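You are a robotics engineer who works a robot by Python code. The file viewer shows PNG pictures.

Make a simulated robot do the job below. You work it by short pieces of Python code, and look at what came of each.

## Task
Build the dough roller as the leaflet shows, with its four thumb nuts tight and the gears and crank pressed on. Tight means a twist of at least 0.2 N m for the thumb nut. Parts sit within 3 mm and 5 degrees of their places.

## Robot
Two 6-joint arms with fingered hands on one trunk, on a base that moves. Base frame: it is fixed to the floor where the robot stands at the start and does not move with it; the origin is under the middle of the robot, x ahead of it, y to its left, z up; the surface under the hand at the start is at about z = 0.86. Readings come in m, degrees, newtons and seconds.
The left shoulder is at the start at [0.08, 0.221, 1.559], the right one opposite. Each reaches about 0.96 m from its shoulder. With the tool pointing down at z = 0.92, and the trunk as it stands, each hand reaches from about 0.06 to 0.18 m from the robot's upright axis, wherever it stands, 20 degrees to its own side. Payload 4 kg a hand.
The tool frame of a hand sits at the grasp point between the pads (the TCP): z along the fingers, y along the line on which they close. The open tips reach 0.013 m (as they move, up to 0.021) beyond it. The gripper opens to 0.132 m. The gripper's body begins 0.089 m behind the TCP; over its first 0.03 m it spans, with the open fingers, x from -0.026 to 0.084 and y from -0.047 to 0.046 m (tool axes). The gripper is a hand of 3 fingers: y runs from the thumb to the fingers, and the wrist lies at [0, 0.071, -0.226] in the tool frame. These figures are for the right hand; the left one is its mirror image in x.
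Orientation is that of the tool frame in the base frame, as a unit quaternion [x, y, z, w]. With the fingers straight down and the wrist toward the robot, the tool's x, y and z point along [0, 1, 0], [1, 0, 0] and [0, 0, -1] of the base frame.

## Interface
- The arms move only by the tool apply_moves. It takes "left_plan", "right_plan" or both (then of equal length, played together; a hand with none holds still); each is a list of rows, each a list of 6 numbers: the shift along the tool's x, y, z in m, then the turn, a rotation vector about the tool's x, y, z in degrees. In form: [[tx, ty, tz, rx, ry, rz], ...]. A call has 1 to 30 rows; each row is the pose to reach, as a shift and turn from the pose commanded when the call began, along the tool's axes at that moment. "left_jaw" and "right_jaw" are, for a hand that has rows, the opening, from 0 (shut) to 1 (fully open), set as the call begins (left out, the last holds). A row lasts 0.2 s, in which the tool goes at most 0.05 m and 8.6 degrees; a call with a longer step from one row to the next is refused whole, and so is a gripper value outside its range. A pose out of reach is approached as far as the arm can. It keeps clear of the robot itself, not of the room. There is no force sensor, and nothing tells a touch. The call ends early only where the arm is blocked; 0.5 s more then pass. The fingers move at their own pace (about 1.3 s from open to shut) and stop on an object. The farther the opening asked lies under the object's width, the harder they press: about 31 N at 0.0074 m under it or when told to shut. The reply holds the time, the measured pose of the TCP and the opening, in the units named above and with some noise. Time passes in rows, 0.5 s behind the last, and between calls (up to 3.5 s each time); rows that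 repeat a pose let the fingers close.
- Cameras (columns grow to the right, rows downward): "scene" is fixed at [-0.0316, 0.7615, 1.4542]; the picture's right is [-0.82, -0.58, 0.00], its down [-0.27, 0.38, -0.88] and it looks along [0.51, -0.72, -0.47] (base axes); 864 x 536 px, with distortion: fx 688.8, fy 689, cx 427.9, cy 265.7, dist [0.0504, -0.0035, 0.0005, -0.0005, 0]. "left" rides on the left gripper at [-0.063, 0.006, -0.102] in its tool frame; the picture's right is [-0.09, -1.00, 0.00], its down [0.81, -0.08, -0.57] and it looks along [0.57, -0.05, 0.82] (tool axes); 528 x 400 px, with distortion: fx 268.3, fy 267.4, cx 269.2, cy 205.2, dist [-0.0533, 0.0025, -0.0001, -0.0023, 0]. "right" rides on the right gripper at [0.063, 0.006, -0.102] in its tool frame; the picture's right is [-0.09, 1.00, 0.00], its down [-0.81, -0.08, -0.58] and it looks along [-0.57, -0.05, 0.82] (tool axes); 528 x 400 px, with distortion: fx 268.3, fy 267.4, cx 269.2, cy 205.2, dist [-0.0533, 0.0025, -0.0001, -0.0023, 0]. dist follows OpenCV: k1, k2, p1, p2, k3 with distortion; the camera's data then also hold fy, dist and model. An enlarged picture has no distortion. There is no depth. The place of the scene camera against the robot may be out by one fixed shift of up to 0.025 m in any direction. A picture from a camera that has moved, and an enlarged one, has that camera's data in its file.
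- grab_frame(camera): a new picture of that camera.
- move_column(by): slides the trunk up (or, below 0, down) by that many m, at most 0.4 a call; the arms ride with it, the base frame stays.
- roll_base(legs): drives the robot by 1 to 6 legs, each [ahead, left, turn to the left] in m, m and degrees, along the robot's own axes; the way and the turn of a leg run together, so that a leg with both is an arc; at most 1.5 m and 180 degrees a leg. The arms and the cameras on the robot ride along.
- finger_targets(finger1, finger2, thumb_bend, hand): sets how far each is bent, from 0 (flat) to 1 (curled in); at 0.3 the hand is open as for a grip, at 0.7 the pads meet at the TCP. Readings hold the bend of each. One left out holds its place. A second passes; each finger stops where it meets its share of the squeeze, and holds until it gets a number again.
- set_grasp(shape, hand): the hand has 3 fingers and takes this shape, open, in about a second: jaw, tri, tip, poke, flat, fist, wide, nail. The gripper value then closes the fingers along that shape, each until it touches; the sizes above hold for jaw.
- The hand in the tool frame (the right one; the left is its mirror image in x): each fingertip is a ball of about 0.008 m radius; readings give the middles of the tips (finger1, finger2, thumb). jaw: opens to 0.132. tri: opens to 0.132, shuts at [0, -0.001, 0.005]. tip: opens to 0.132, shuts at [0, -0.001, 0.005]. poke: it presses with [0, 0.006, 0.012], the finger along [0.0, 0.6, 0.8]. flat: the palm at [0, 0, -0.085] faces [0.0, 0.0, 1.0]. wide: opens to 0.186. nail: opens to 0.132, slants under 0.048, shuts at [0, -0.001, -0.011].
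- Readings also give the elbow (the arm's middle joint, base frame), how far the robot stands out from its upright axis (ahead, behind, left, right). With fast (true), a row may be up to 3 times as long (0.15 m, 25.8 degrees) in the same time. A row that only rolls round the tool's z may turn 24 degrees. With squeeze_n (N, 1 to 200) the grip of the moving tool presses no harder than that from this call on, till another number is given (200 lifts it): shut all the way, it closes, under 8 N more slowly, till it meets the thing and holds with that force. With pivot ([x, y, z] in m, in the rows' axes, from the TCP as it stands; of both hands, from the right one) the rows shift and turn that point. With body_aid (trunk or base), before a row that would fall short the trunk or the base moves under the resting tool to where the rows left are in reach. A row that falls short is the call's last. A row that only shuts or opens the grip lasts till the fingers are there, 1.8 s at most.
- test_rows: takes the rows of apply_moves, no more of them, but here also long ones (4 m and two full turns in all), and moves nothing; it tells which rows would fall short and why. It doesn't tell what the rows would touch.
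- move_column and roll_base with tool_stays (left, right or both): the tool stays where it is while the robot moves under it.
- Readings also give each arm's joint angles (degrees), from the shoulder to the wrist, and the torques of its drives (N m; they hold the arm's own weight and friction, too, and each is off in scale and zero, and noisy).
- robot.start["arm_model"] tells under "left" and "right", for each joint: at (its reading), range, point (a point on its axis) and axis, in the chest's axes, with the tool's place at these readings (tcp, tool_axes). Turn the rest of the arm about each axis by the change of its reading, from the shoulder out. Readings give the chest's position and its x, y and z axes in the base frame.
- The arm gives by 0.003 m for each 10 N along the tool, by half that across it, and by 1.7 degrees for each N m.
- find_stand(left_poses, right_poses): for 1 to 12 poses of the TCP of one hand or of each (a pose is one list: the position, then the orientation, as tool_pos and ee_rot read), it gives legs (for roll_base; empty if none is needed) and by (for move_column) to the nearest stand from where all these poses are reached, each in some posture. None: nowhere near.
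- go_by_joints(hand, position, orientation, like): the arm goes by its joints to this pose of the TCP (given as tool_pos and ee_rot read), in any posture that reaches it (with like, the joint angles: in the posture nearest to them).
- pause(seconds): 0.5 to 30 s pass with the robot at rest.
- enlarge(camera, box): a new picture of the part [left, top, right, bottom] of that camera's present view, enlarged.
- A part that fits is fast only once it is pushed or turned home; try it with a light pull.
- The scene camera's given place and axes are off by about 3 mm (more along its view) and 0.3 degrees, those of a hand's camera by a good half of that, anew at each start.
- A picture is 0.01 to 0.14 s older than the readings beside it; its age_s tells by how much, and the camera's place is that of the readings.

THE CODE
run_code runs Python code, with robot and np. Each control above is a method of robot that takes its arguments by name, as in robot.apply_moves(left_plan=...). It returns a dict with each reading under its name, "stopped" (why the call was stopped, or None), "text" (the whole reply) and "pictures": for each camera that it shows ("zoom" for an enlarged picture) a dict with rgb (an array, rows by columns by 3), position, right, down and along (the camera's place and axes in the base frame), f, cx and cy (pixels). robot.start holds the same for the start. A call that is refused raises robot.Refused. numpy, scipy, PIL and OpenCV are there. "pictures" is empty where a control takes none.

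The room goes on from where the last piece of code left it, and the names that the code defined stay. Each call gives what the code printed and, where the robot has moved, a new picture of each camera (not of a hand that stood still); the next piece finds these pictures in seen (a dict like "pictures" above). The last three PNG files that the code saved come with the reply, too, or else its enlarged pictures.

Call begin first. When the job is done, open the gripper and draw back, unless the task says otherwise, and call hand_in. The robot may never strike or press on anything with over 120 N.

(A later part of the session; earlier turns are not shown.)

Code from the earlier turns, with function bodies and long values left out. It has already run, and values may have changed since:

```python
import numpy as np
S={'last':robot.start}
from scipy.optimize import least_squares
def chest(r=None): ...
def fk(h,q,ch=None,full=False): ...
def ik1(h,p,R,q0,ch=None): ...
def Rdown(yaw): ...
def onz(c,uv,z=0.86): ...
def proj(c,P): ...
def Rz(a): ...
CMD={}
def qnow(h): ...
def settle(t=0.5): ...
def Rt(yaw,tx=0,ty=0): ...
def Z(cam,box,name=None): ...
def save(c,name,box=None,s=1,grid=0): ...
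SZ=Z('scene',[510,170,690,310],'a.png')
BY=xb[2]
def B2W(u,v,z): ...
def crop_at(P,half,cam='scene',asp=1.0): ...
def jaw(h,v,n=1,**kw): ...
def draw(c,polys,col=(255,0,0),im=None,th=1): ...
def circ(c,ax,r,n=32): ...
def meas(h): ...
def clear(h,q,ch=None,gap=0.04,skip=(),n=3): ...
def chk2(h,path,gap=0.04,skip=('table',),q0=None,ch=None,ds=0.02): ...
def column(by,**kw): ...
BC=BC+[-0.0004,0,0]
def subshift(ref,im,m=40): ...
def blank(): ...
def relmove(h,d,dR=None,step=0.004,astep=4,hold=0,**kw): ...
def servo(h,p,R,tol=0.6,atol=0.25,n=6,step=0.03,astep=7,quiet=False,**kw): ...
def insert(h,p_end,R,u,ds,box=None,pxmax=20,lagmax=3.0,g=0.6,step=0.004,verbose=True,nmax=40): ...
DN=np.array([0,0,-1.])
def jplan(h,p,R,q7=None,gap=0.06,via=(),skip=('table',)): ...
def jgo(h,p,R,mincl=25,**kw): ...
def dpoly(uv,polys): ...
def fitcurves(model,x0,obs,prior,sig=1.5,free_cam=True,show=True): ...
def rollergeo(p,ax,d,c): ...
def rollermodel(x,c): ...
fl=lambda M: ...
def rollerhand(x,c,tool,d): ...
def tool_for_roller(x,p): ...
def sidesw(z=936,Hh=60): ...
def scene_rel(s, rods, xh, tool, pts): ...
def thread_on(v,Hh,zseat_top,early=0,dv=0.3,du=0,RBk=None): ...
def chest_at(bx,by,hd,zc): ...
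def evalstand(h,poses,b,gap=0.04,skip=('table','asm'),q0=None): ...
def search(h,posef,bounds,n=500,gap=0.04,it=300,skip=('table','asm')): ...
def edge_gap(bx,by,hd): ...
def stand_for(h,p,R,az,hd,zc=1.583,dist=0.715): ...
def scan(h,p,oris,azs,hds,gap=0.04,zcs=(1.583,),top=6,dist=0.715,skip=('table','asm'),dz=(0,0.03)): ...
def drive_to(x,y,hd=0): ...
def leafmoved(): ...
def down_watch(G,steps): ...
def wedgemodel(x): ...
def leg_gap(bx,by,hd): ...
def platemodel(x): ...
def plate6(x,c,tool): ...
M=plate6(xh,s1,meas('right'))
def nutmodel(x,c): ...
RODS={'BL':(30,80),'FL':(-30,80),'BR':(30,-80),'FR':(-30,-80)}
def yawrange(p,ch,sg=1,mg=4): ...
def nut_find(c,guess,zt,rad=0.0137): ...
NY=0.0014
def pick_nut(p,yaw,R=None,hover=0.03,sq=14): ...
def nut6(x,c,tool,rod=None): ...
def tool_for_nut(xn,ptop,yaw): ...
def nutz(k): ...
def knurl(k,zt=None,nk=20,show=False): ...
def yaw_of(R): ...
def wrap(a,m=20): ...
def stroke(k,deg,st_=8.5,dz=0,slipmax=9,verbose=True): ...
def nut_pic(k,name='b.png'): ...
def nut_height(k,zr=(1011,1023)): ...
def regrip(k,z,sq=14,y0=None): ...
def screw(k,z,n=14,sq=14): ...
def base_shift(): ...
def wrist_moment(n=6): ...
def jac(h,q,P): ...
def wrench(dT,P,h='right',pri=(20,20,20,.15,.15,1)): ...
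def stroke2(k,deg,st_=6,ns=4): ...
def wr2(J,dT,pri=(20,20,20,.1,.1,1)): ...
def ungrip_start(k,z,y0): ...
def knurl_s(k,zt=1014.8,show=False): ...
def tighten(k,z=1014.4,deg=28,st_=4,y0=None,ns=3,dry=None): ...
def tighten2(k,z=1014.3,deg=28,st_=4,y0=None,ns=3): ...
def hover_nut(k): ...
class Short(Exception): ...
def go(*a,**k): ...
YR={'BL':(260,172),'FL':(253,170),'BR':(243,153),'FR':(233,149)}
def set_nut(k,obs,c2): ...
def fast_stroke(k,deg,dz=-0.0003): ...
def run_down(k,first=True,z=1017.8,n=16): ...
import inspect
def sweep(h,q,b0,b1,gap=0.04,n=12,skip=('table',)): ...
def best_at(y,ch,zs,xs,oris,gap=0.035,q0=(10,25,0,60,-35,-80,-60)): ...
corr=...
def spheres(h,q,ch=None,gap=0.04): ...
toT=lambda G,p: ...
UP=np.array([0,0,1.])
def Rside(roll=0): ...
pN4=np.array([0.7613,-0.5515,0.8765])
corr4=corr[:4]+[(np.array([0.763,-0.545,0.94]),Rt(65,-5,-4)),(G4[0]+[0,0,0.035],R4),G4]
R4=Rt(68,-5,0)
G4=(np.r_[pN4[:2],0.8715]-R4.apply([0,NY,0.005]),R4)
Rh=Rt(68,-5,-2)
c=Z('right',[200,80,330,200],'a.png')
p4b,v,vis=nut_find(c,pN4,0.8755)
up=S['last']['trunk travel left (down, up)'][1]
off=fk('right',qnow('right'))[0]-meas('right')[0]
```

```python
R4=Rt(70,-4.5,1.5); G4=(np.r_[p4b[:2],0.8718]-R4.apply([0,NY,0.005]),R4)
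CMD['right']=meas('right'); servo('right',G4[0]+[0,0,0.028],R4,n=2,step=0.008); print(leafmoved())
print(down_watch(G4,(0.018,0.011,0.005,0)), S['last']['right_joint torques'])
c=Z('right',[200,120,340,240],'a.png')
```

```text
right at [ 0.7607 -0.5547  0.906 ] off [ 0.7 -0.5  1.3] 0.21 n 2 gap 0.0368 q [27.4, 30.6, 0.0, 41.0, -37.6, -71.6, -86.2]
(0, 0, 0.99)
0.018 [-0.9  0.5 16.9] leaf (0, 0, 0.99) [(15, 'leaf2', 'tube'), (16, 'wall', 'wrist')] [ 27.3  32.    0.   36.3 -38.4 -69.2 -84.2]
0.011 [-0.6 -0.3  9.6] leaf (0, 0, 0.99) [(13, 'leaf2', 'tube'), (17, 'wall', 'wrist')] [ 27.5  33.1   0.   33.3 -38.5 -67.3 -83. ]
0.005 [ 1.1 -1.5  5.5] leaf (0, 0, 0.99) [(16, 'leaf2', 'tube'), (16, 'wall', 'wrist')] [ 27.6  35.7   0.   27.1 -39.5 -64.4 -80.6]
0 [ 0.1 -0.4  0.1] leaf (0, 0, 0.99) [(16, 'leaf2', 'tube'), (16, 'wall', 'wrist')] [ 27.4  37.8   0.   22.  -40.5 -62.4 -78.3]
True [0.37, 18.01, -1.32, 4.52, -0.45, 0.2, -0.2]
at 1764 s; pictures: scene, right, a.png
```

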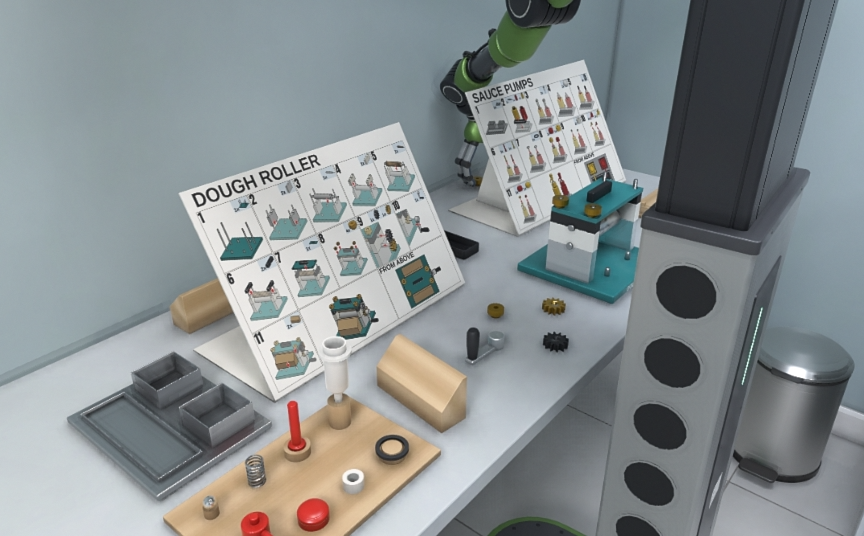

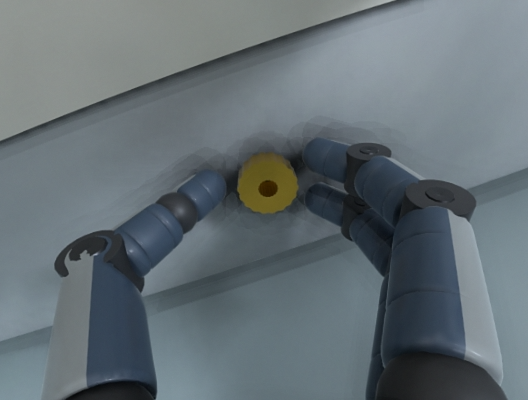

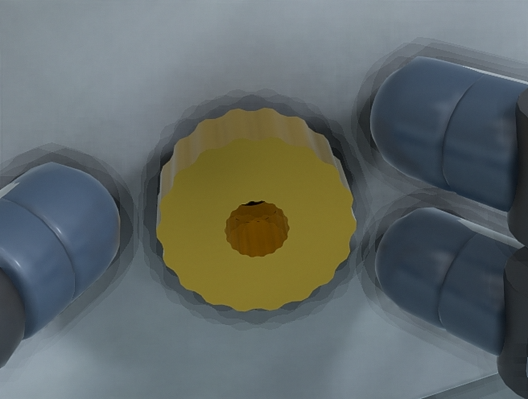

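```python
print('gap',jaw('right',0,squeeze_n=14)); settle()
GR4=meas('right'); CMD['right']=GR4
relmove('right',[0,0,0.03],step=0.005); print(S['last']['right_finger_gap'],leafmoved())
c=Z('right',[200,120,340,240],'a.png')
bk=corr4[4::-1]+[(np.array((0.71,-0.255,1.09)),Rt(80,-5,-30))]
e,cl,q=chk2('right',bk,gap=0.02)
if e<0.5 and cl>10 and S['last']['right_finger_gap']>0.012:
    CMD['right']=meas('right'); go('right',bk[:4],step=0.012); print(leafmoved()); go('right',bk[4:],step=0.02)
    print(sweep('right',qnow('right'),S['last']['robot x, y, heading'],(-0.09,-0.035,0),gap=0.02))
```

```text
gap 0.0216
0.0217 (0, 0, 0.99)
   [ 0.763 -0.545  0.94 ] q [ 26.  24.   0.  57. -36. -78. -84.] err 0.0 margin 37 clear (20, 'wall', 'wrist')
   [ 0.771 -0.46   0.948] q [ 17.  17.   0.  69. -36. -87. -73.] err 0.0 margin 28 clear (26, 'leaf2', 'cam')
   [ 0.774 -0.38   0.948] q [  7.  14.   0.  73. -35. -94. -66.] err 0.0 margin 21 clear (22, 'leaf2', 'cam')
   [ 0.762 -0.32   0.95 ] q [ -0.  11.   0.  77. -34. -99. -60.] err 0.0 margin 16 clear (30, 'leaf2', 'palm')
   [ 0.755 -0.28   0.97 ] q [  -5.   10.    0.   82.  -34. -105.  -58.] err 0.0 margin 10 clear (49, 'leaf2', 'palm')
   [ 0.71  -0.255  1.09 ] q [-14. -10.   0. 120. -44. -96. -67.] err 0.0 margin 10 clear (58, 'leaf1', 'fing')
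right at [ 0.7644 -0.3184  0.9471] err mm [ 2.4  1.6 -2.9] deg [-0.1 -0.   0. ] gap 0.0217 q [-0.1, 11.1, 0.0, 77.0, -34.3, -98.8, -60.1]
(0, 0, 0.74)
right at [ 0.7105 -0.2538  1.0908] err mm [0.5 1.2 0.8] deg [-0.2  0.  -0.1] gap 0.0217 q [-14.4, -10.6, 0.0, 120.2, -44.1, -95.7, -66.9]
(50, 'asm', 'tip')
at 1777 s; pictures: scene, right, a.png
```

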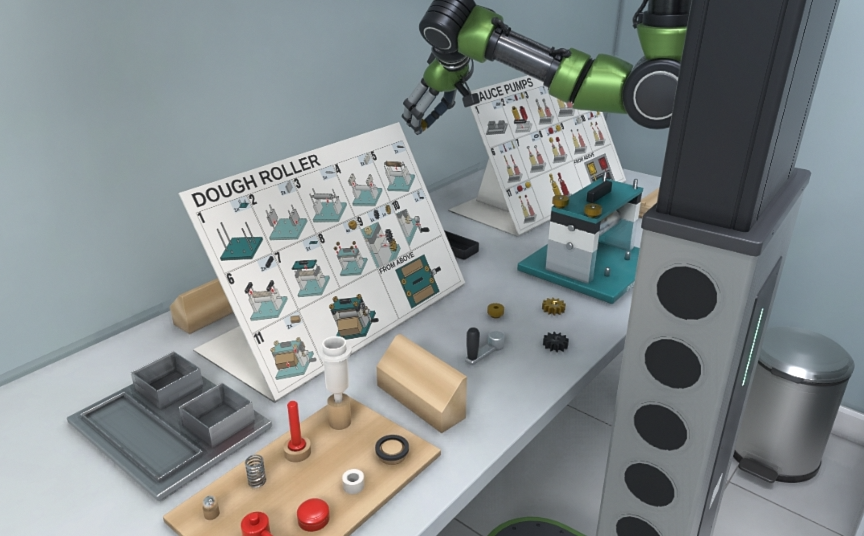

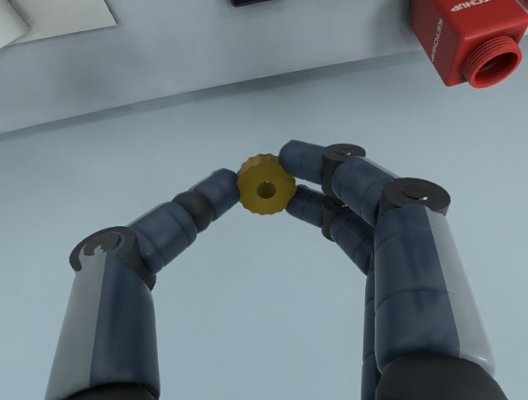

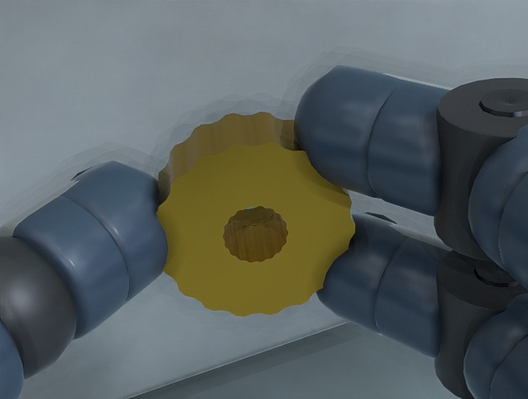

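```python
drive_to(-0.09,-0.035,0); drive_to(-0.09,0.119,0)
Rp=Rz(22)*GR4[1]; pS=np.array([0.465,-0.135,GR4[0][2]+0.0003])
pathS=[(pS+[-0.01,0.01,0.12],Rt(92,-4,-12)),(pS+[0,0,0.03],Rp),(pS,Rp)]
e,cl,q=chk2('right',pathS,gap=0.036)
if e<0.5 and cl>15:
    CMD['right']=meas('right'); go('right',pathS[:2],step=0.025); servo('right',pS+[0,0,0.012],Rp,n=2)
    insert('right',pS,Rp,DN,0.003,verbose=True,lagmax=2.5)
    jaw('right',0.27); CMD['right']=meas('right'); relmove('right',[0,0,0.035],step=0.01)
    c=Z('right',[200,80,330,200],'a.png'); N4,v,vis=nut_find(c,pS,0.8755); print(N4,v)
```

```text
edge 0.374 leg 0.465
None [] [-0.0773, -0.0354, -0.6] [0.582, 0.29, 0.465, 0.307] [-0.073, -0.0318, 1.587]
edge 0.386 leg 0.619
None [] [-0.089, 0.1153, -0.3] [0.579, 0.29, 0.469, 0.304] [-0.0882, 0.1209, 1.5878]
   [ 0.455 -0.125  0.996] q [ -4.   6.   0.  91. -36. -87. -85.] err 0.0 margin 21 clear (44, 'asm', 'fing')
   [ 0.465 -0.135  0.906] q [ -2.  19.   0.  59. -36. -82. -84.] err 0.0 margin 29 clear (32, 'n3', 'tip')
   [ 0.465 -0.135  0.876] q [ -2.  21.   0.  50. -37. -76. -80.] err 0.0 margin 36 clear (14, 'n3', 'fing')
at 1782 s; pictures: scene, right, left
```

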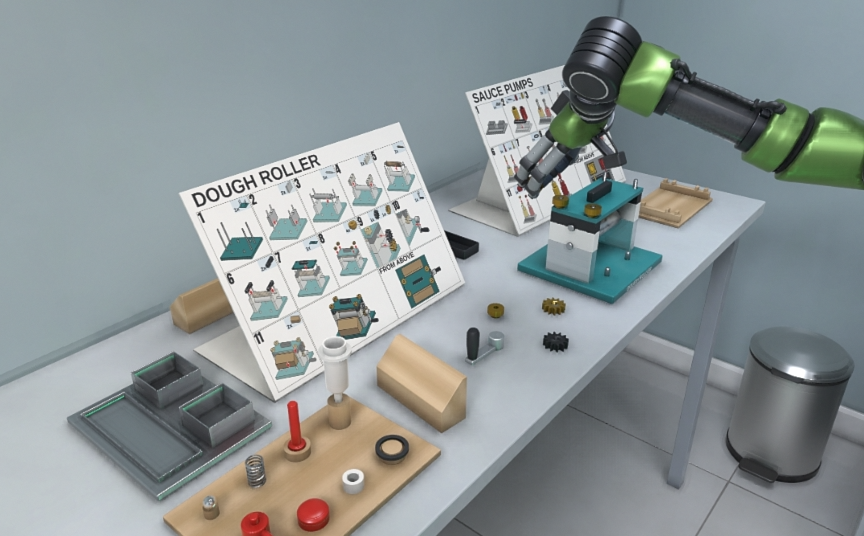

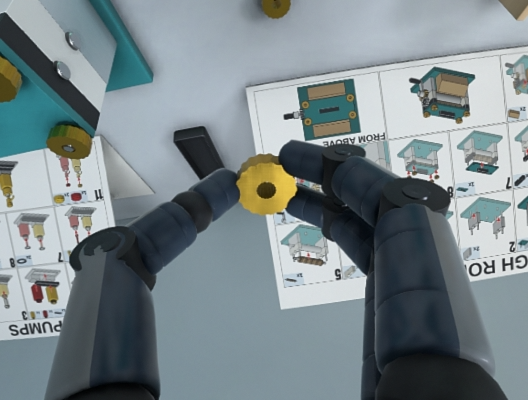

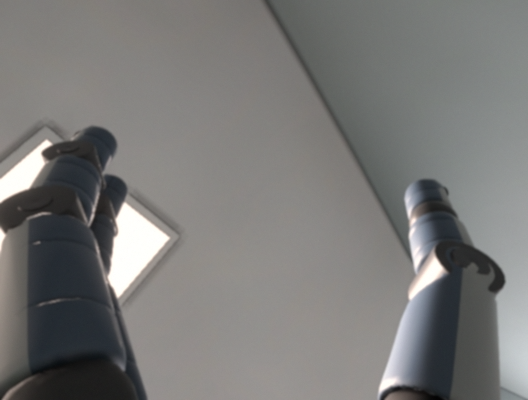

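```python
pS=np.array([0.474,-0.14,GR4[0][2]+0.0003])
pathS=[(pS+[-0.02,0.02,0.12],Rt(92,-4,-12)),(pS+[0,0,0.03],Rp),(pS,Rp)]
e,cl,q=chk2('right',pathS,gap=0.036)
if e<0.5 and cl>15:
    CMD['right']=meas('right'); go('right',pathS[:2],step=0.025); servo('right',pS+[0,0,0.012],Rp,n=2)
    insert('right',pS,Rp,DN,0.003,verbose=True,lagmax=2.5)
    jaw('right',0.27); CMD['right']=meas('right'); relmove('right',[0,0,0.035],step=0.01)
    c=Z('right',[200,80,330,200],'a.png'); N4,v,vis=nut_find(c,pS,0.8755); print(N4,v)
```

```text
[ 0.454 -0.12   0.996] q [ -5.   6.   0.  91. -36. -87. -85.] err 0.0 margin 21 clear (48, 'asm', 'fing')
   [ 0.474 -0.14   0.906] q [ -2.  21.   0.  56. -36. -80. -84.] err 0.0 margin 28 clear (38, 'n3', 'tip')
   [ 0.474 -0.14   0.876] q [ -2.  23.   0.  46. -37. -75. -79.] err 0.0 margin 37 clear (22, 'n3', 'fing')
right at [ 0.4733 -0.1403  0.9063] err mm [-0.7 -0.3 -0.1] deg [ 0.1 -0.1 -0.1] gap 0.0217 q [-1.8, 19.3, 0.0, 59.0, -35.7, -81.4, -84.2]
right at [ 0.4739 -0.14    0.8879] off [-0.1 -0.  -0.5] 0.17 n 1 gap 0.0217 q [-1.8, 20.9, 0.0, 53.3, -36.1, -78.1, -81.8]
  rem 7.8 lat [ 0.5 -2.3  0. ] lag -0.7 slip (0, 0) [14.23, 6.49]
  rem 5.5 lat [-0.6  1.4  0. ] lag 0.0 slip (0, 0) [13.82, 5.94]
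  rem 1.7 lat [ 0.2 -1.3  0. ] lag -0.8 slip (0, 0) [14.18, 6.3]
  rem -1.1 lat [ 0. -1.  0.] lag -1.7 slip (0, 0) [14.72, 6.48]
[ 0.4701 -0.1388  0.8755] 0.29444408
at 1791 s; pictures: scene, right, left, a.png
```

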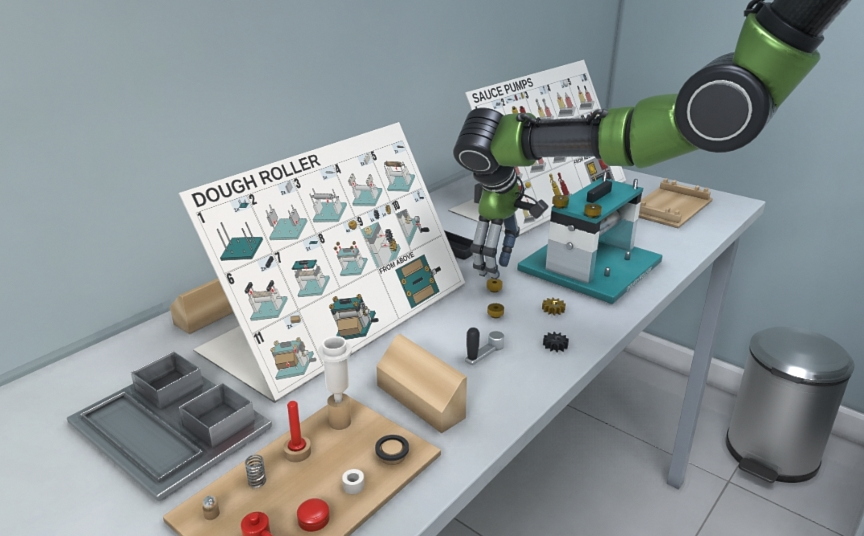

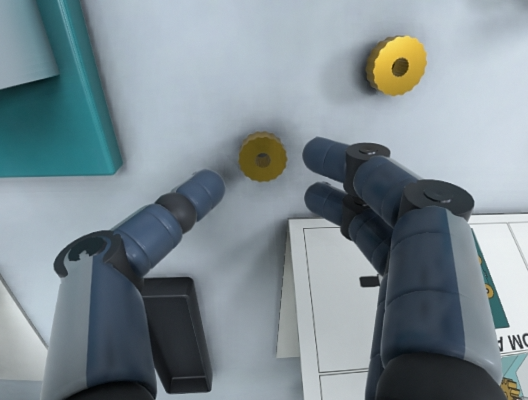

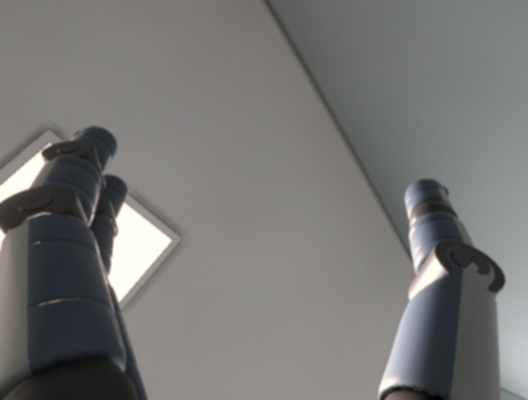

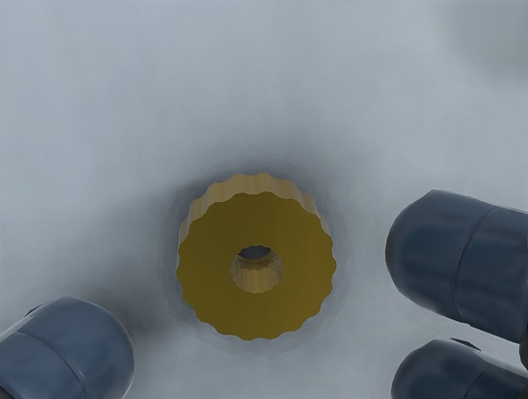

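```python
N4=onz(c,(257,268),0.8755); print(N4)
def grab_nut(p,R):
    tg=np.array([p[0],p[1],0.876])-R.apply([0,NY,0])
    servo('right',tg+[0,0,0.025],R,n=2,jaw=0.27)
    insert('right',tg,R,DN,0.006,verbose=False,lagmax=4,step=0.005); print((meas('right')[0]-tg)*1000,S['last']['right_joint torques'])
    print('gap',jaw('right',0,squeeze_n=14)); settle(); CMD['right']=meas('right')
    relmove('right',[0,0,0.03],step=0.006); print(S['last']['right_finger_gap'])
grab_nut(N4,Rdown(93)); c=Z('right',[205,110,325,230],'a.png')
CMD['right']=meas('right'); go('right',[(np.array([0.45,-0.12,1.0]),Rt(92,-4,-10)),(np.array([0.43,-0.10,1.09]),Rt(85,-5,-25))],step=0.03)
ok=jgo('right',B2W(*RODS['BR'],1075),Rdown(YR['BR'][0]-7),q7=110,via=[[10,10,0,120,-20,-85,-30],[30,15,0,115,10,-85,60]],mincl=20)
print(ok,qnow('right'),S['last']['right_finger_gap'],S['last']['chest position'])
for k in ('BR','FR'): print(k,yawrange(B2W(*RODS[k],1016),chest()))
```

```text
[ 0.4741 -0.1384  0.8755]
right at [ 0.4755 -0.14    0.9015] off [ 1.4 -0.2  0.5] 0.29 n 2 gap 0.0362 q [-4.2, 18.7, 0.0, 57.9, -40.9, -80.1, -80.3]
[0.5516 0.7877 0.1271] [0.86, 13.25, -1.61, 7.23, -0.61, -0.11, -0.18]
gap 0.0178
0.0182
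right at [ 0.4306 -0.1043  1.0913] err mm [ 0.6 -4.3  1.3] deg [ 0.   0.2 -0.6] gap 0.0185 q [-9.6, -2.6, 0.0, 114.0, -40.2, -95.7, -76.9]
q1 [  43.   23.    0.   81.   41. -112.   86.] margin 3 clear (44, 'asm', 'tip') range [ 0.4  -0.45  1.07] [ 0.58 -0.11  1.33] 32
True [  43.1   22.4    0.    81.5   41.5 -111.8   85.5] 0.0175 [-0.086, 0.1159, 1.5868]
BR [155, 160, 165, 170, 175, 180, 185, 190, 195, 200, 205, 210, 215, 220, 225, 230, 235, 240, 245, 250, 255]
FR [151, 156, 161, 166, 171, 176, 181, 186, 191, 196, 201, 206, 211, 216, 221, 226, 231, 236, 241, 246]
at 1812 s; pictures: scene, right, a.png
```

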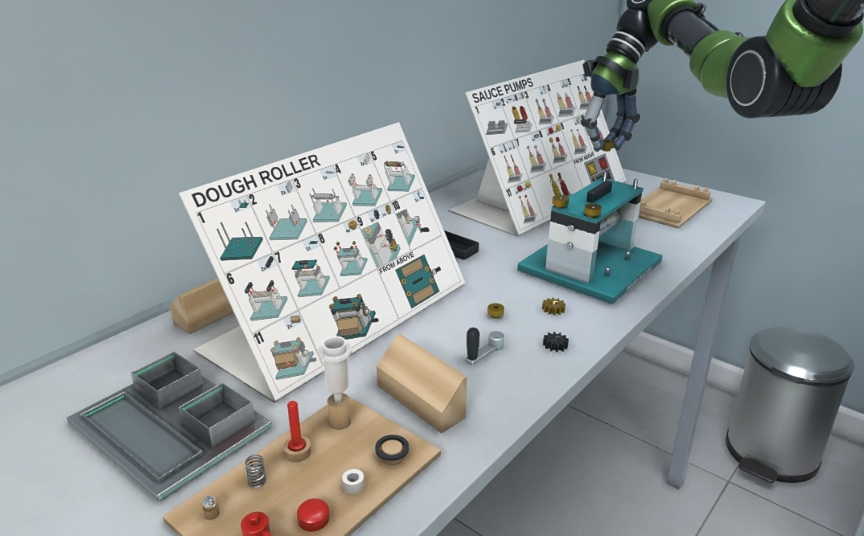

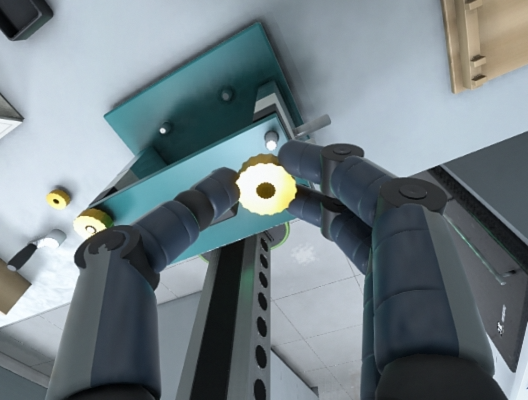

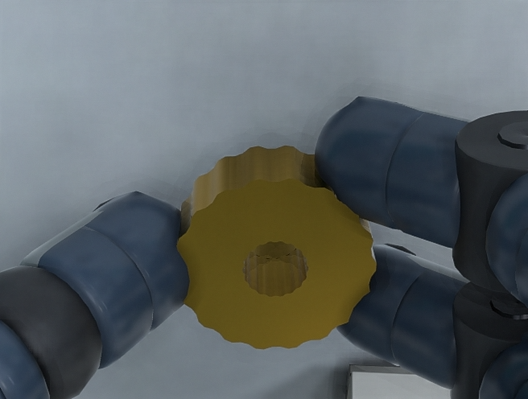

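```python
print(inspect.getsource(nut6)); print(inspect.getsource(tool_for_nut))
DRY={}
c2,s1=hover_nut('BR')
M=nut6([0,2,0,0,0],c2,c2['tool'],RODS['BR']); print({k:len(v) for k,v in M.items()})
```

```text
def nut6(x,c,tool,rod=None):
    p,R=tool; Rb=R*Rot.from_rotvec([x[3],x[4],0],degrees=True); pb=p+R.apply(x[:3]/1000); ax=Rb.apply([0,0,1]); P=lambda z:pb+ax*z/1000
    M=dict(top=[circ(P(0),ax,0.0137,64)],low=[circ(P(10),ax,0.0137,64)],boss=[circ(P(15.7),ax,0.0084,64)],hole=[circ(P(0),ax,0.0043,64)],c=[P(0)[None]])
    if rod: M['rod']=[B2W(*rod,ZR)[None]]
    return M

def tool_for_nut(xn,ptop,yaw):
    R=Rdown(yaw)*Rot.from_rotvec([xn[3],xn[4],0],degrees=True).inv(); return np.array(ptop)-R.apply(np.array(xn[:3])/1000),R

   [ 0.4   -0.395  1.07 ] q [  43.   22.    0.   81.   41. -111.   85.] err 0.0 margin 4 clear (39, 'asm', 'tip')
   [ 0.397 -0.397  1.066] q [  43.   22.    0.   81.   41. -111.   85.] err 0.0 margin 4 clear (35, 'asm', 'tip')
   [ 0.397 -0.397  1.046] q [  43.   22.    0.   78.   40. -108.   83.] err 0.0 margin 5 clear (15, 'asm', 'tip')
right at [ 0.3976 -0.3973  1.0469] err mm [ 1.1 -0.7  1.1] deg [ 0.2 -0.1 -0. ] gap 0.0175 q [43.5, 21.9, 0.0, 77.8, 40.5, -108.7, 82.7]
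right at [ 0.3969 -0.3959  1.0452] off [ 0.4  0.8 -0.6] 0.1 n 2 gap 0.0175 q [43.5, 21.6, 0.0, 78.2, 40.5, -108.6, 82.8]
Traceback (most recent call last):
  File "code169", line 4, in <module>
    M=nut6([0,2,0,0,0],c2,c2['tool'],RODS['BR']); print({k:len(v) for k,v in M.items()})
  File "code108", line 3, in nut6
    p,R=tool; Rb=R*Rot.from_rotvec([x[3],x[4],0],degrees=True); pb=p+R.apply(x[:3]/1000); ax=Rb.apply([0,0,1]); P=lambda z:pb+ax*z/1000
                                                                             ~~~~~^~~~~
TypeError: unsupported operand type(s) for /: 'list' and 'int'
at 1814 s; pictures: scene, right, a.png, b.png
```

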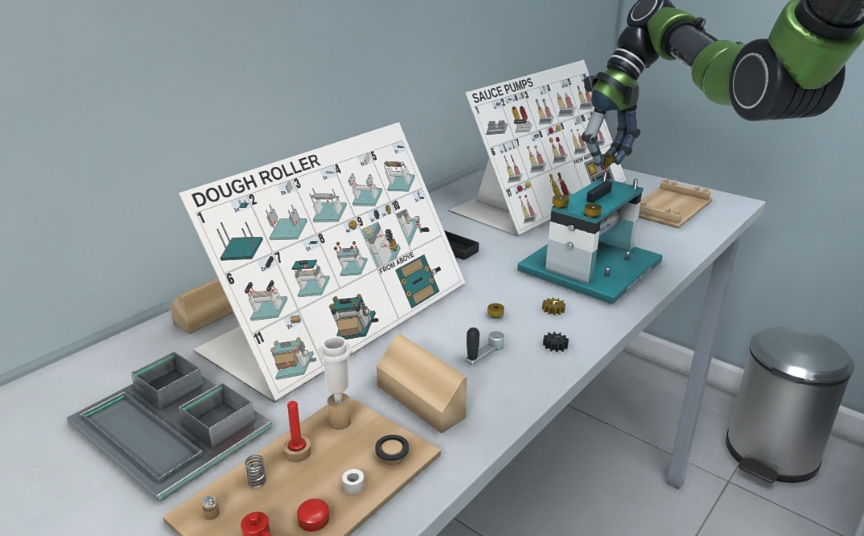

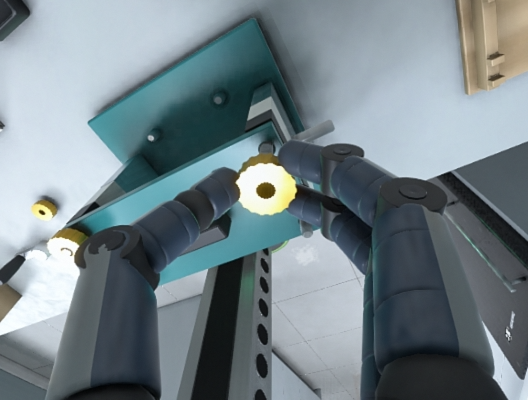

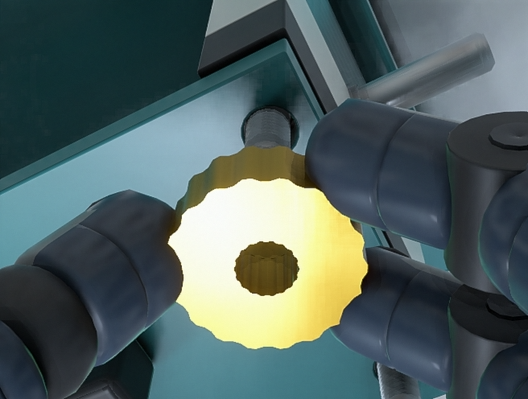

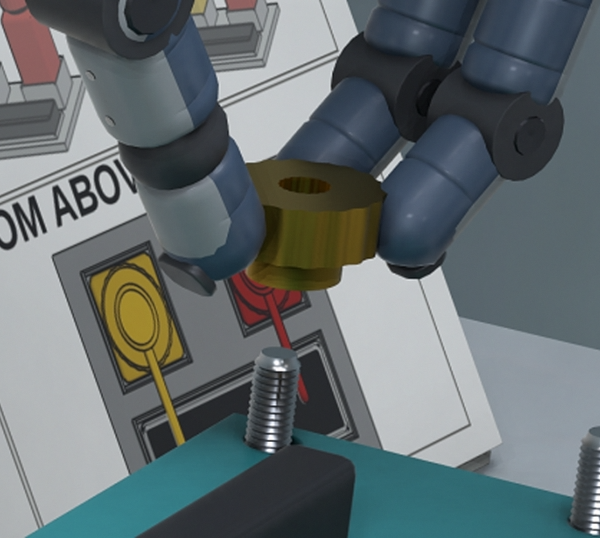

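```python
o=lambda *P:[(x+150,y) for x,y in P]
obs=[(c2,'c',(267,268)),(c2,'top',(168,243),(250,179),(282,180),(367,282),(288,346),(253,349),(216,340),(187,317)),(c2,'low',(217,157),(252,146),(288,147)),
 (s1,'c',*o((305,185))),(s1,'top',*o((290,160),(345,168),(384,190),(345,210),(300,211))),(s1,'low',*o((300,268),(340,266),(372,258))),(s1,'boss',*o((290,290),(320,289),(340,281))),(s1,'rod',*o((278,353)))]
r=set_nut('BR',obs,c2); print(r)
s=crop_at(B2W(*RODS['BR'],1015),25); save(s,'b.png',(150,0,750,538)); c=Z('right',[205,110,325,230],'a.png')
```

```text
fit [-0.43  1.26  0.6   1.4   0.22] 
 sd [0.34 0.34 0.23 0.63 0.45] rms px 0.86 max 1.9 [[-0.5, -0.2, 0.0], [0.3, 0.2, -0.1]]
right at [ 0.3982 -0.3958  1.0399] off [ 0.7 -0.1 -0.2] 0.22 n 3 gap 0.0175 q [42.6, 21.6, 0.0, 77.6, 38.8, -107.7, 82.7]
  guard stop
on rod False [ 0.7 -0.3  0.2] [1.04, 11.59, -1.86, 4.67, -0.27, 0.04, -0.25]
True
at 1823 s; pictures: scene, right, b.png, a.png
```

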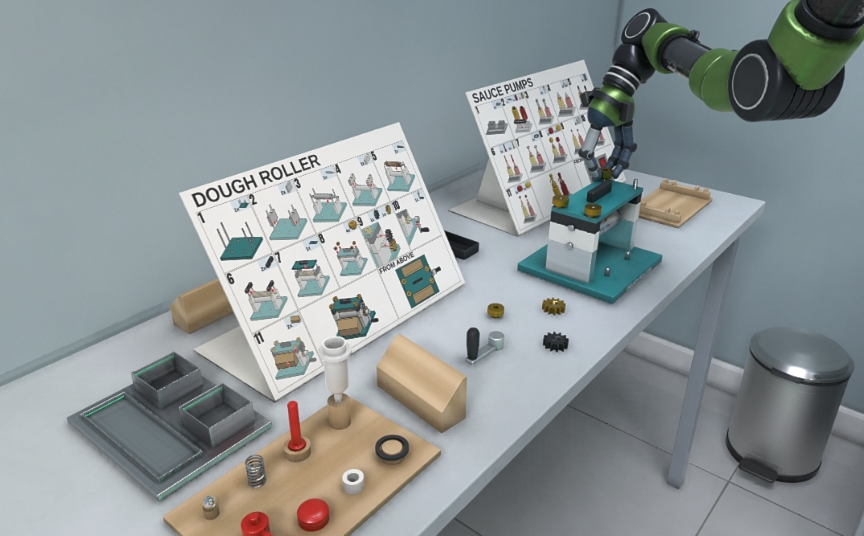

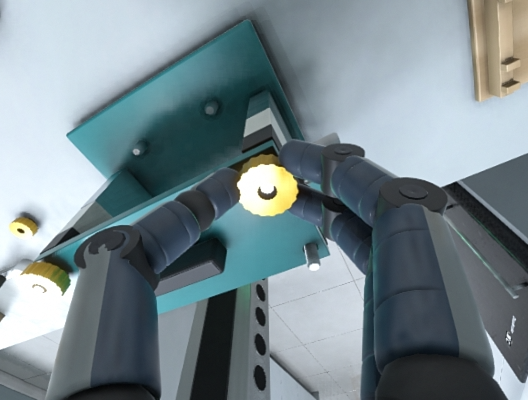

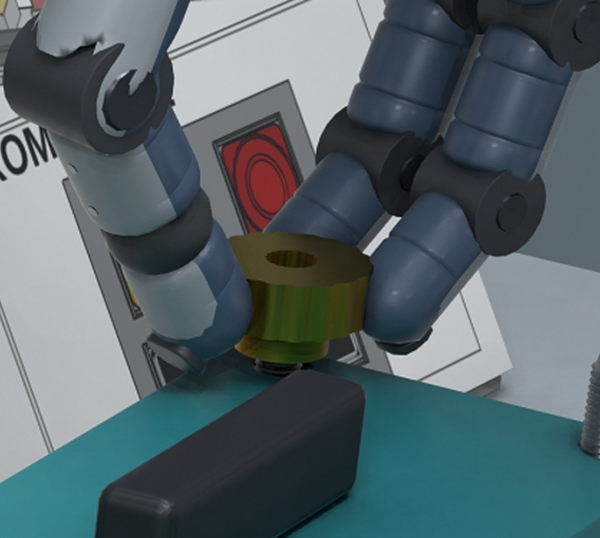

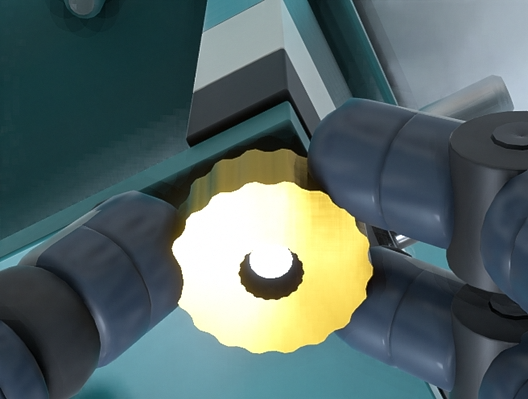

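```python
print(nut_height('BR'))
z=run_down('BR',first=True,z=1018); print(z); nut_pic('BR')
```

```text
(np.float64(1017.6), 0.87, np.float64(3.0))
BR [(1017.3, 0.92), (1017.0, 0.91), (1016.7, 0.91), (1016.4, 0.91), (1016.1, 0.9), (1015.7, 0.83), (1015.5, 0.81), (1015.4, 0.6), (1014.6, 0.62)]
1014.6
at 1924 s; pictures: scene, right, b.png
```

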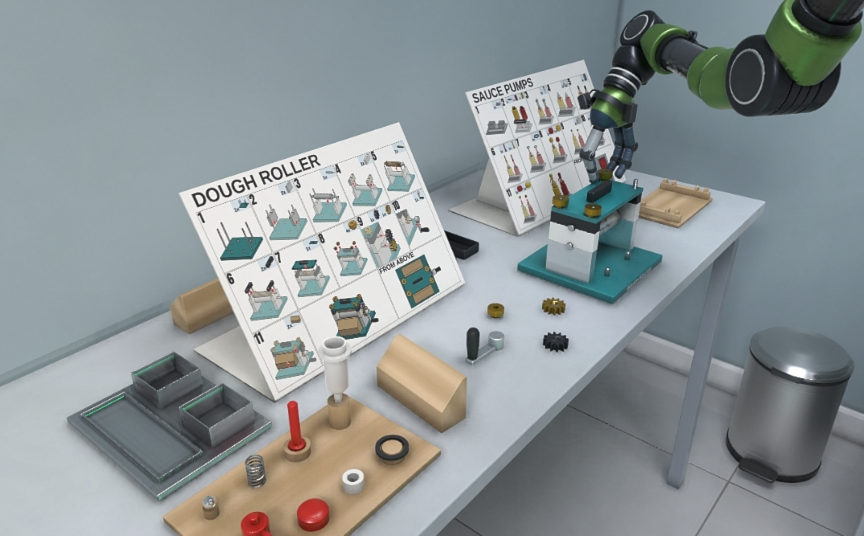

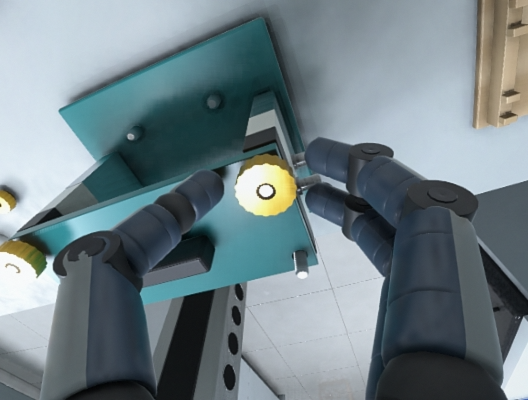

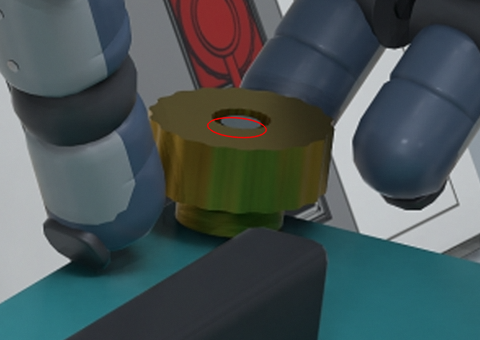

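```python
for i in range(2):
    z,h,e,g=regrip('BR',1014.8-0.3*i,16,y0=YR['BR'][0]); print(z,h,e,g); fast_stroke('BR',YR['BR'][0]-YR['BR'][1]-5)
jaw('right',0.29)
for i in range(5):
    r=tighten2('BR',z=1014.3,deg=28,y0=225); print(r, nut_height('BR'))
    if r[1]>0.24: break
nut_pic('BR')
```

```text
1014.5 (np.float64(1014.5), 0.63, np.float64(3.0)) [0.5 0.1 1. ] 0.0197
1014.4 (np.float64(1014.4), 0.84, np.float64(3.0)) [-1.7  0.9 -1.5] 0.0132
BR after release 23.3 | nut [2.6, 7.3, 14.8, 17.2, 18.1, 19.9, 23.1] twist [0.13, 0.17, 0.0, 0.15, 0.26, 0.33, 0.31] lag/1.7 -0.01  [-2.4 -0. ] F [0. 5. 3.]  []
(23.3, np.float64(0.21000000000000002)) (np.float64(1014.1), 0.71, np.float64(4.0))
BR after release 1.1 | nut [-0.8, 2.6, -1.8, 0.9, 1.2, 1.6, 2.5] twist [0.19, 0.23, 0.04, 0.13, 0.2, 0.19, 0.32] lag/1.7 0.02  [-3.9  0.1] F [-4.  2.  1.]  []
(1.1, np.float64(0.17600000000000002)) (np.float64(1014.1), 0.63, np.float64(4.0))
BR after release 7.3 | nut [-3.0, 0.2, 2.9, 6.2, 8.5, 6.2, 7.9] twist [0.11, 0.21, 0.17, 0.32, 0.28, 0.08, 0.07] lag/1.7 0.06  [-1.8  0. ] F [2. 5. 1.]  []
(7.3, np.float64(0.184)) (np.float64(1014.0), 0.68, np.float64(5.0))
BR after release 34.2 | nut [5.7, 13.7, 16.0, 19.8, 23.8, 29.7, 35.1] twist [0.17, 0.26, 0.31, 0.21, 0.22, 0.21, 0.26] lag/1.7 0.15  [ 0.2 -0.5] F [-1.  0.  4.]  []
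(34.2, np.float64(0.242)) (np.float64(1014.1), 0.61, np.float64(4.0))
at 2050 s; pictures: scene, right, b.png
```

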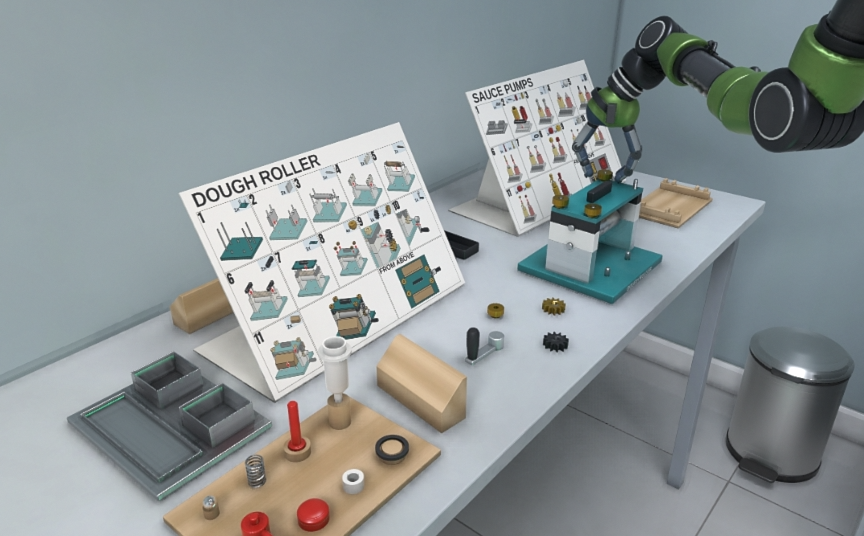

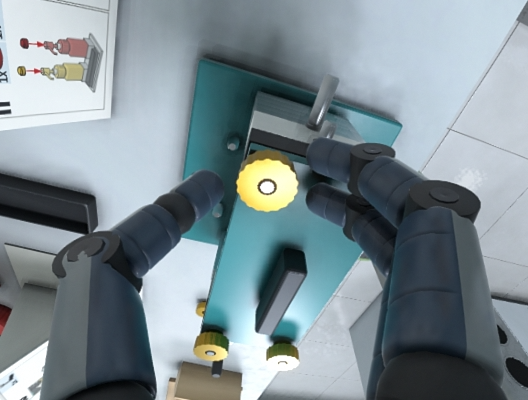

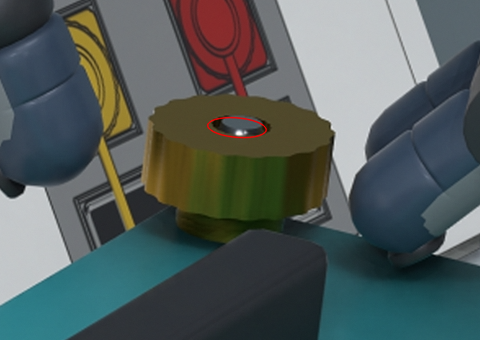

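```python
for i in range(5):
    r=tighten2('BR',z=1014.1,deg=28,y0=225); print(r, nut_height('BR'))
print(base_shift()); nut_pic('BR')
```

```text
BR after release -0.1 | nut [-3.3, -0.1, 2.1, 3.4, -2.4, -1.7] twist [0.11, -0.0, 0.09, 0.14, 0.19, 0.38] lag/1.7 0.06  [-4.  -0.2] F [-1.  4.  3.]  []
(-0.1, np.float64(0.2)) (np.float64(1014.0), 0.61, np.float64(5.0))
BR after release -0.2 | nut [3.7, -6.2, -1.2, 1.6, 0.4, -2.5] twist [0.17, 0.14, 0.13, 0.22, 0.31, 0.37] lag/1.7 -0.02  [-3.9 -1. ] F [-1.  4.  4.]  []
(-0.2, np.float64(0.25749999999999995)) (np.float64(1014.1), 0.61, np.float64(4.0))
BR after release 16.5 | nut [1.0, 4.7, 8.1, 12.6, 16.7, 18.0, 13.8] twist [0.09, 0.25, 0.16, 0.22, 0.2, 0.28, 0.04] lag/1.7 0.02  [-4.2 -0.7] F [-1. -3.  4.]  []
(16.5, np.float64(0.18000000000000002)) (np.float64(1014.0), 0.55, np.float64(5.0))
BR after release 0.6 | nut [-2.2, -1.2, -1.3, -1.1, -0.5] twist [0.12, 0.25, 0.37, 0.23, 0.12] lag/1.7 -0.07  [-4.6  0. ] F [-5.  5.  1.]  []
(0.6, np.float64(0.24)) (np.float64(1013.9), 0.51, np.float64(5.0))
BR after release -4.6 | nut [0.7, -3.7, -3.4, -9.4, -4.8, -5.3, -10.7] twist [-0.06, 0.0, 0.05, -0.1, 0.05, -0.08, -0.02] lag/1.7 -0.09  [-0.  0.] F [-15. -11.   2.]  []
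(-4.6, np.float64(-0.02)) (np.float64(1013.9), 0.41, np.float64(13.0))
[[0.0, -0.20000000298023224], [3.200000047683716, 0.800000011920929], [1.600000023841858, -1.5]]
at 2149 s; pictures: scene, b.png
```

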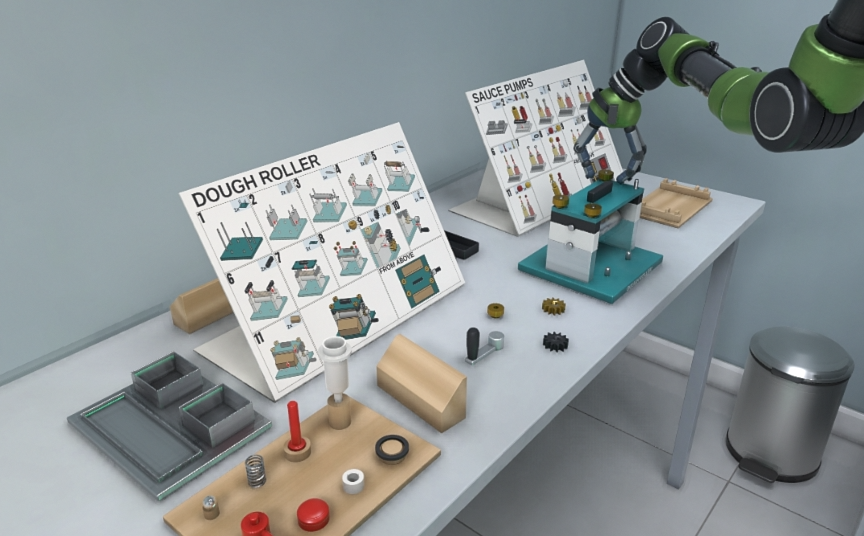

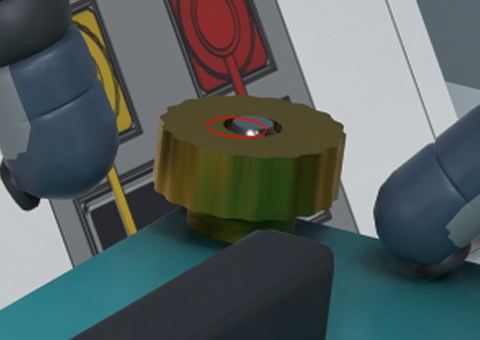

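```python
print(BC,BY)
CMD['right']=meas('right'); relmove('right',[0,0,0.05],step=0.015)
for k in ('BL','FL','BR'): print(k,nut_height(k))
s=crop_at(B2W(0,0,940),125); 
im=draw(s,[np.array([B2W(u,v,876) for u,v in ((-95,-100),(-95,100),(95,100),(95,-100),(-95,-100))])]+[circ(B2W(*RODS[k],1014.3),UP,0.0137) for k in RODS]); save(im,'a.png')
```

```text
[ 0.3731 -0.3145  0.    ] -4.6564507642897075
BL (np.float64(1014.5), 0.51, np.float64(10.0))
FL (np.float64(1014.5), 0.56, np.float64(6.0))
BR (np.float64(1013.9), 0.43, np.float64(13.0))
at 2151 s; pictures: scene, right, a.png
```

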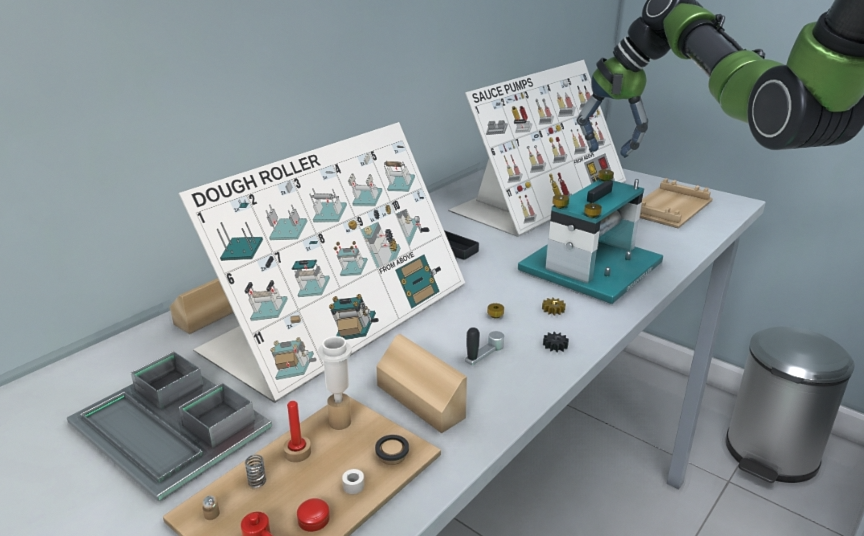

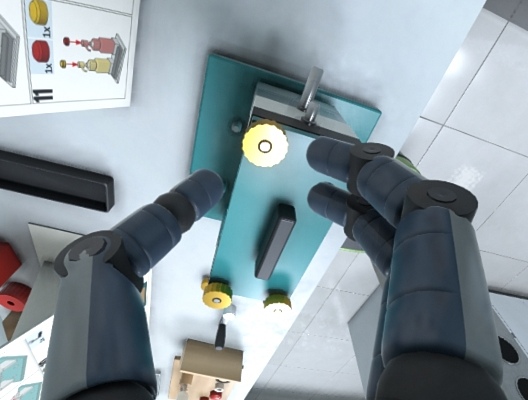

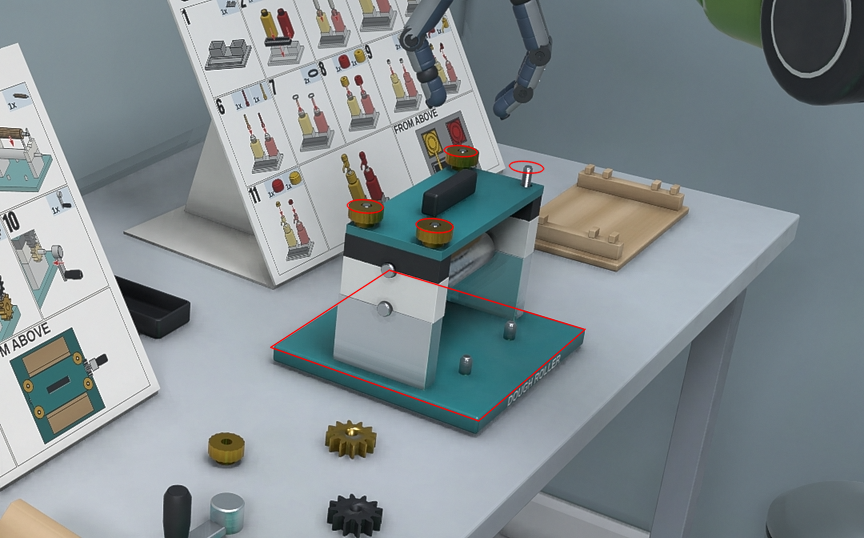

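```python
BC0=BC.copy(); BY0=BY
def base_update(apply=True,rng=14):
    global BC,BY
    s=Z('scene',[510,170,690,310]); P0=[BC0+Rz(BY0).apply([u/1000,v/1000,0])+[0,0,z/1000] for u,v,z in ((-95,100,872),(-95,-100,872),(95,100,872),(-52,40,886),(-52,-40,886),(0,89,935.5),(-42,89,878),(42,89,878))]; ob=[]
    for P in P0:
        x,y=proj(SZ,P)[0].round().astype(int); h=36
        if min(x,y)<h or y+h>SZ['rgb'].shape[0] or x+h>SZ['rgb'].shape[1]: continue
        r=subshift(SZ['rgb'][y-h:y+h,x-h:x+h],s['rgb'][y-h:y+h,x-h:x+h],rng); ob.append((P,np.array(r[0],float),r[1]))
    def f(x): return np.concatenate([proj(SZ,BC0+Rz(x[2]).apply(P-BC0)+[x[0]/1000,x[1]/1000,0])[0]-proj(SZ,P)[0]-d for P,d,_ in ob])
    r=least_squares(f,[0,0,0],loss='cauchy',f_scale=0.4); print('base dx,dy,deg',r.x.round(2),'res',np.abs(r.fun).reshape(-1,2).max(1).round(1))
    if apply: BC=BC0+[r.x[0]/1000,r.x[1]/1000,0]; BY=BY0+r.x[2]
    return r.x
base_update()
for k in ('BL','FL','BR'): print(k,nut_height(k))
nut_pic('BR')
```

```text
base dx,dy,deg [-0.79 -0.92 -0.49] res [ 0.1  0.1  0.2  0.1  0.1 14.8  7.  12.5]
BL (np.float64(1014.1), 0.51, np.float64(6.0))
FL (np.float64(1014.2), 0.55, np.float64(4.0))
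BR (np.float64(1013.9), 0.5, np.float64(3.0))
at 2151 s; pictures: b.png
```

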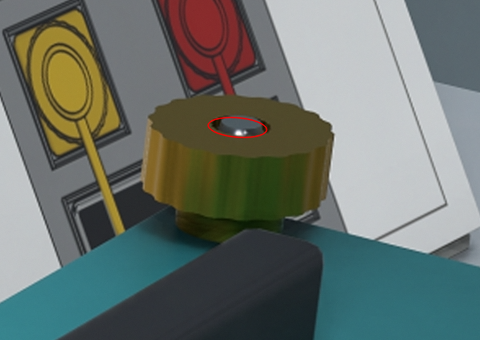

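```python
src=inspect.getsource(base_update).replace(",(0,89,935.5),(-42,89,878),(42,89,878)",""); exec(src)
DRY={}
CMD['right']=meas('right'); servo('right',B2W(*RODS['BR'],1030)-meas('right')[1].apply([0,0.002,0]),meas('right')[1],n=2)
insert('right',B2W(*RODS['BR'],1015)-meas('right')[1].apply([0,0.002,0]),meas('right')[1],DN,0.005,verbose=False)
for i in range(3):
    r=tighten2('BR',z=1014.0,deg=24,y0=230,ns=5); print(r, nut_height('BR')); base_update()
nut_pic('BR')
```

```text
right at [ 0.3975 -0.3974  1.0296] off [ 0.6 -0.2 -0.4] 0.08 n 2 gap 0.0381 q [42.8, 12.6, 0.0, 88.3, 34.5, -80.0, 120.4]
BR after release 0.7 | nut [0.5, 2.6, 3.9] twist [0.06, -0.03, -0.04] lag/1.7 -0.30  [-4.1 -0.5] F [ 1. -2.  6.]  []
(0.7, np.float64(-0.04)) (np.float64(1013.9), 0.51, np.float64(3.0))
base dx,dy,deg [-0.78 -0.95 -0.49] res [0.2 0.1 0.2 0.1 0.1]
BR after release 19.5 | nut [4.8, 13.3, 16.1, 17.9, 17.2, 15.5] twist [-0.02, 0.03, 0.06, 0.31, 0.39, 0.35] lag/1.7 -0.04  [-3.2 -0.3] F [-5.  2.  5.]  []
(19.5, np.float64(0.27749999999999997)) (np.float64(1013.9), 0.51, np.float64(3.0))
base dx,dy,deg [-0.79 -0.93 -0.5 ] res [0.1 0.1 0.2 0.1 0.1]
BR after release 19.7 | nut [4.7, 14.6, 16.6, 18.9, 17.9, 15.6] twist [-0.01, 0.01, 0.05, 0.26, 0.32, 0.34] lag/1.7 0.06  [-2.6 -0.7] F [-4.  4.  6.]  []
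(19.7, np.float64(0.2425)) (np.float64(1013.9), 0.51, np.float64(3.0))
base dx,dy,deg [-0.8  -0.92 -0.5 ] res [0.2 0.1 0.2 0.1 0.1]
at 2243 s; pictures: scene, right, b.png
```

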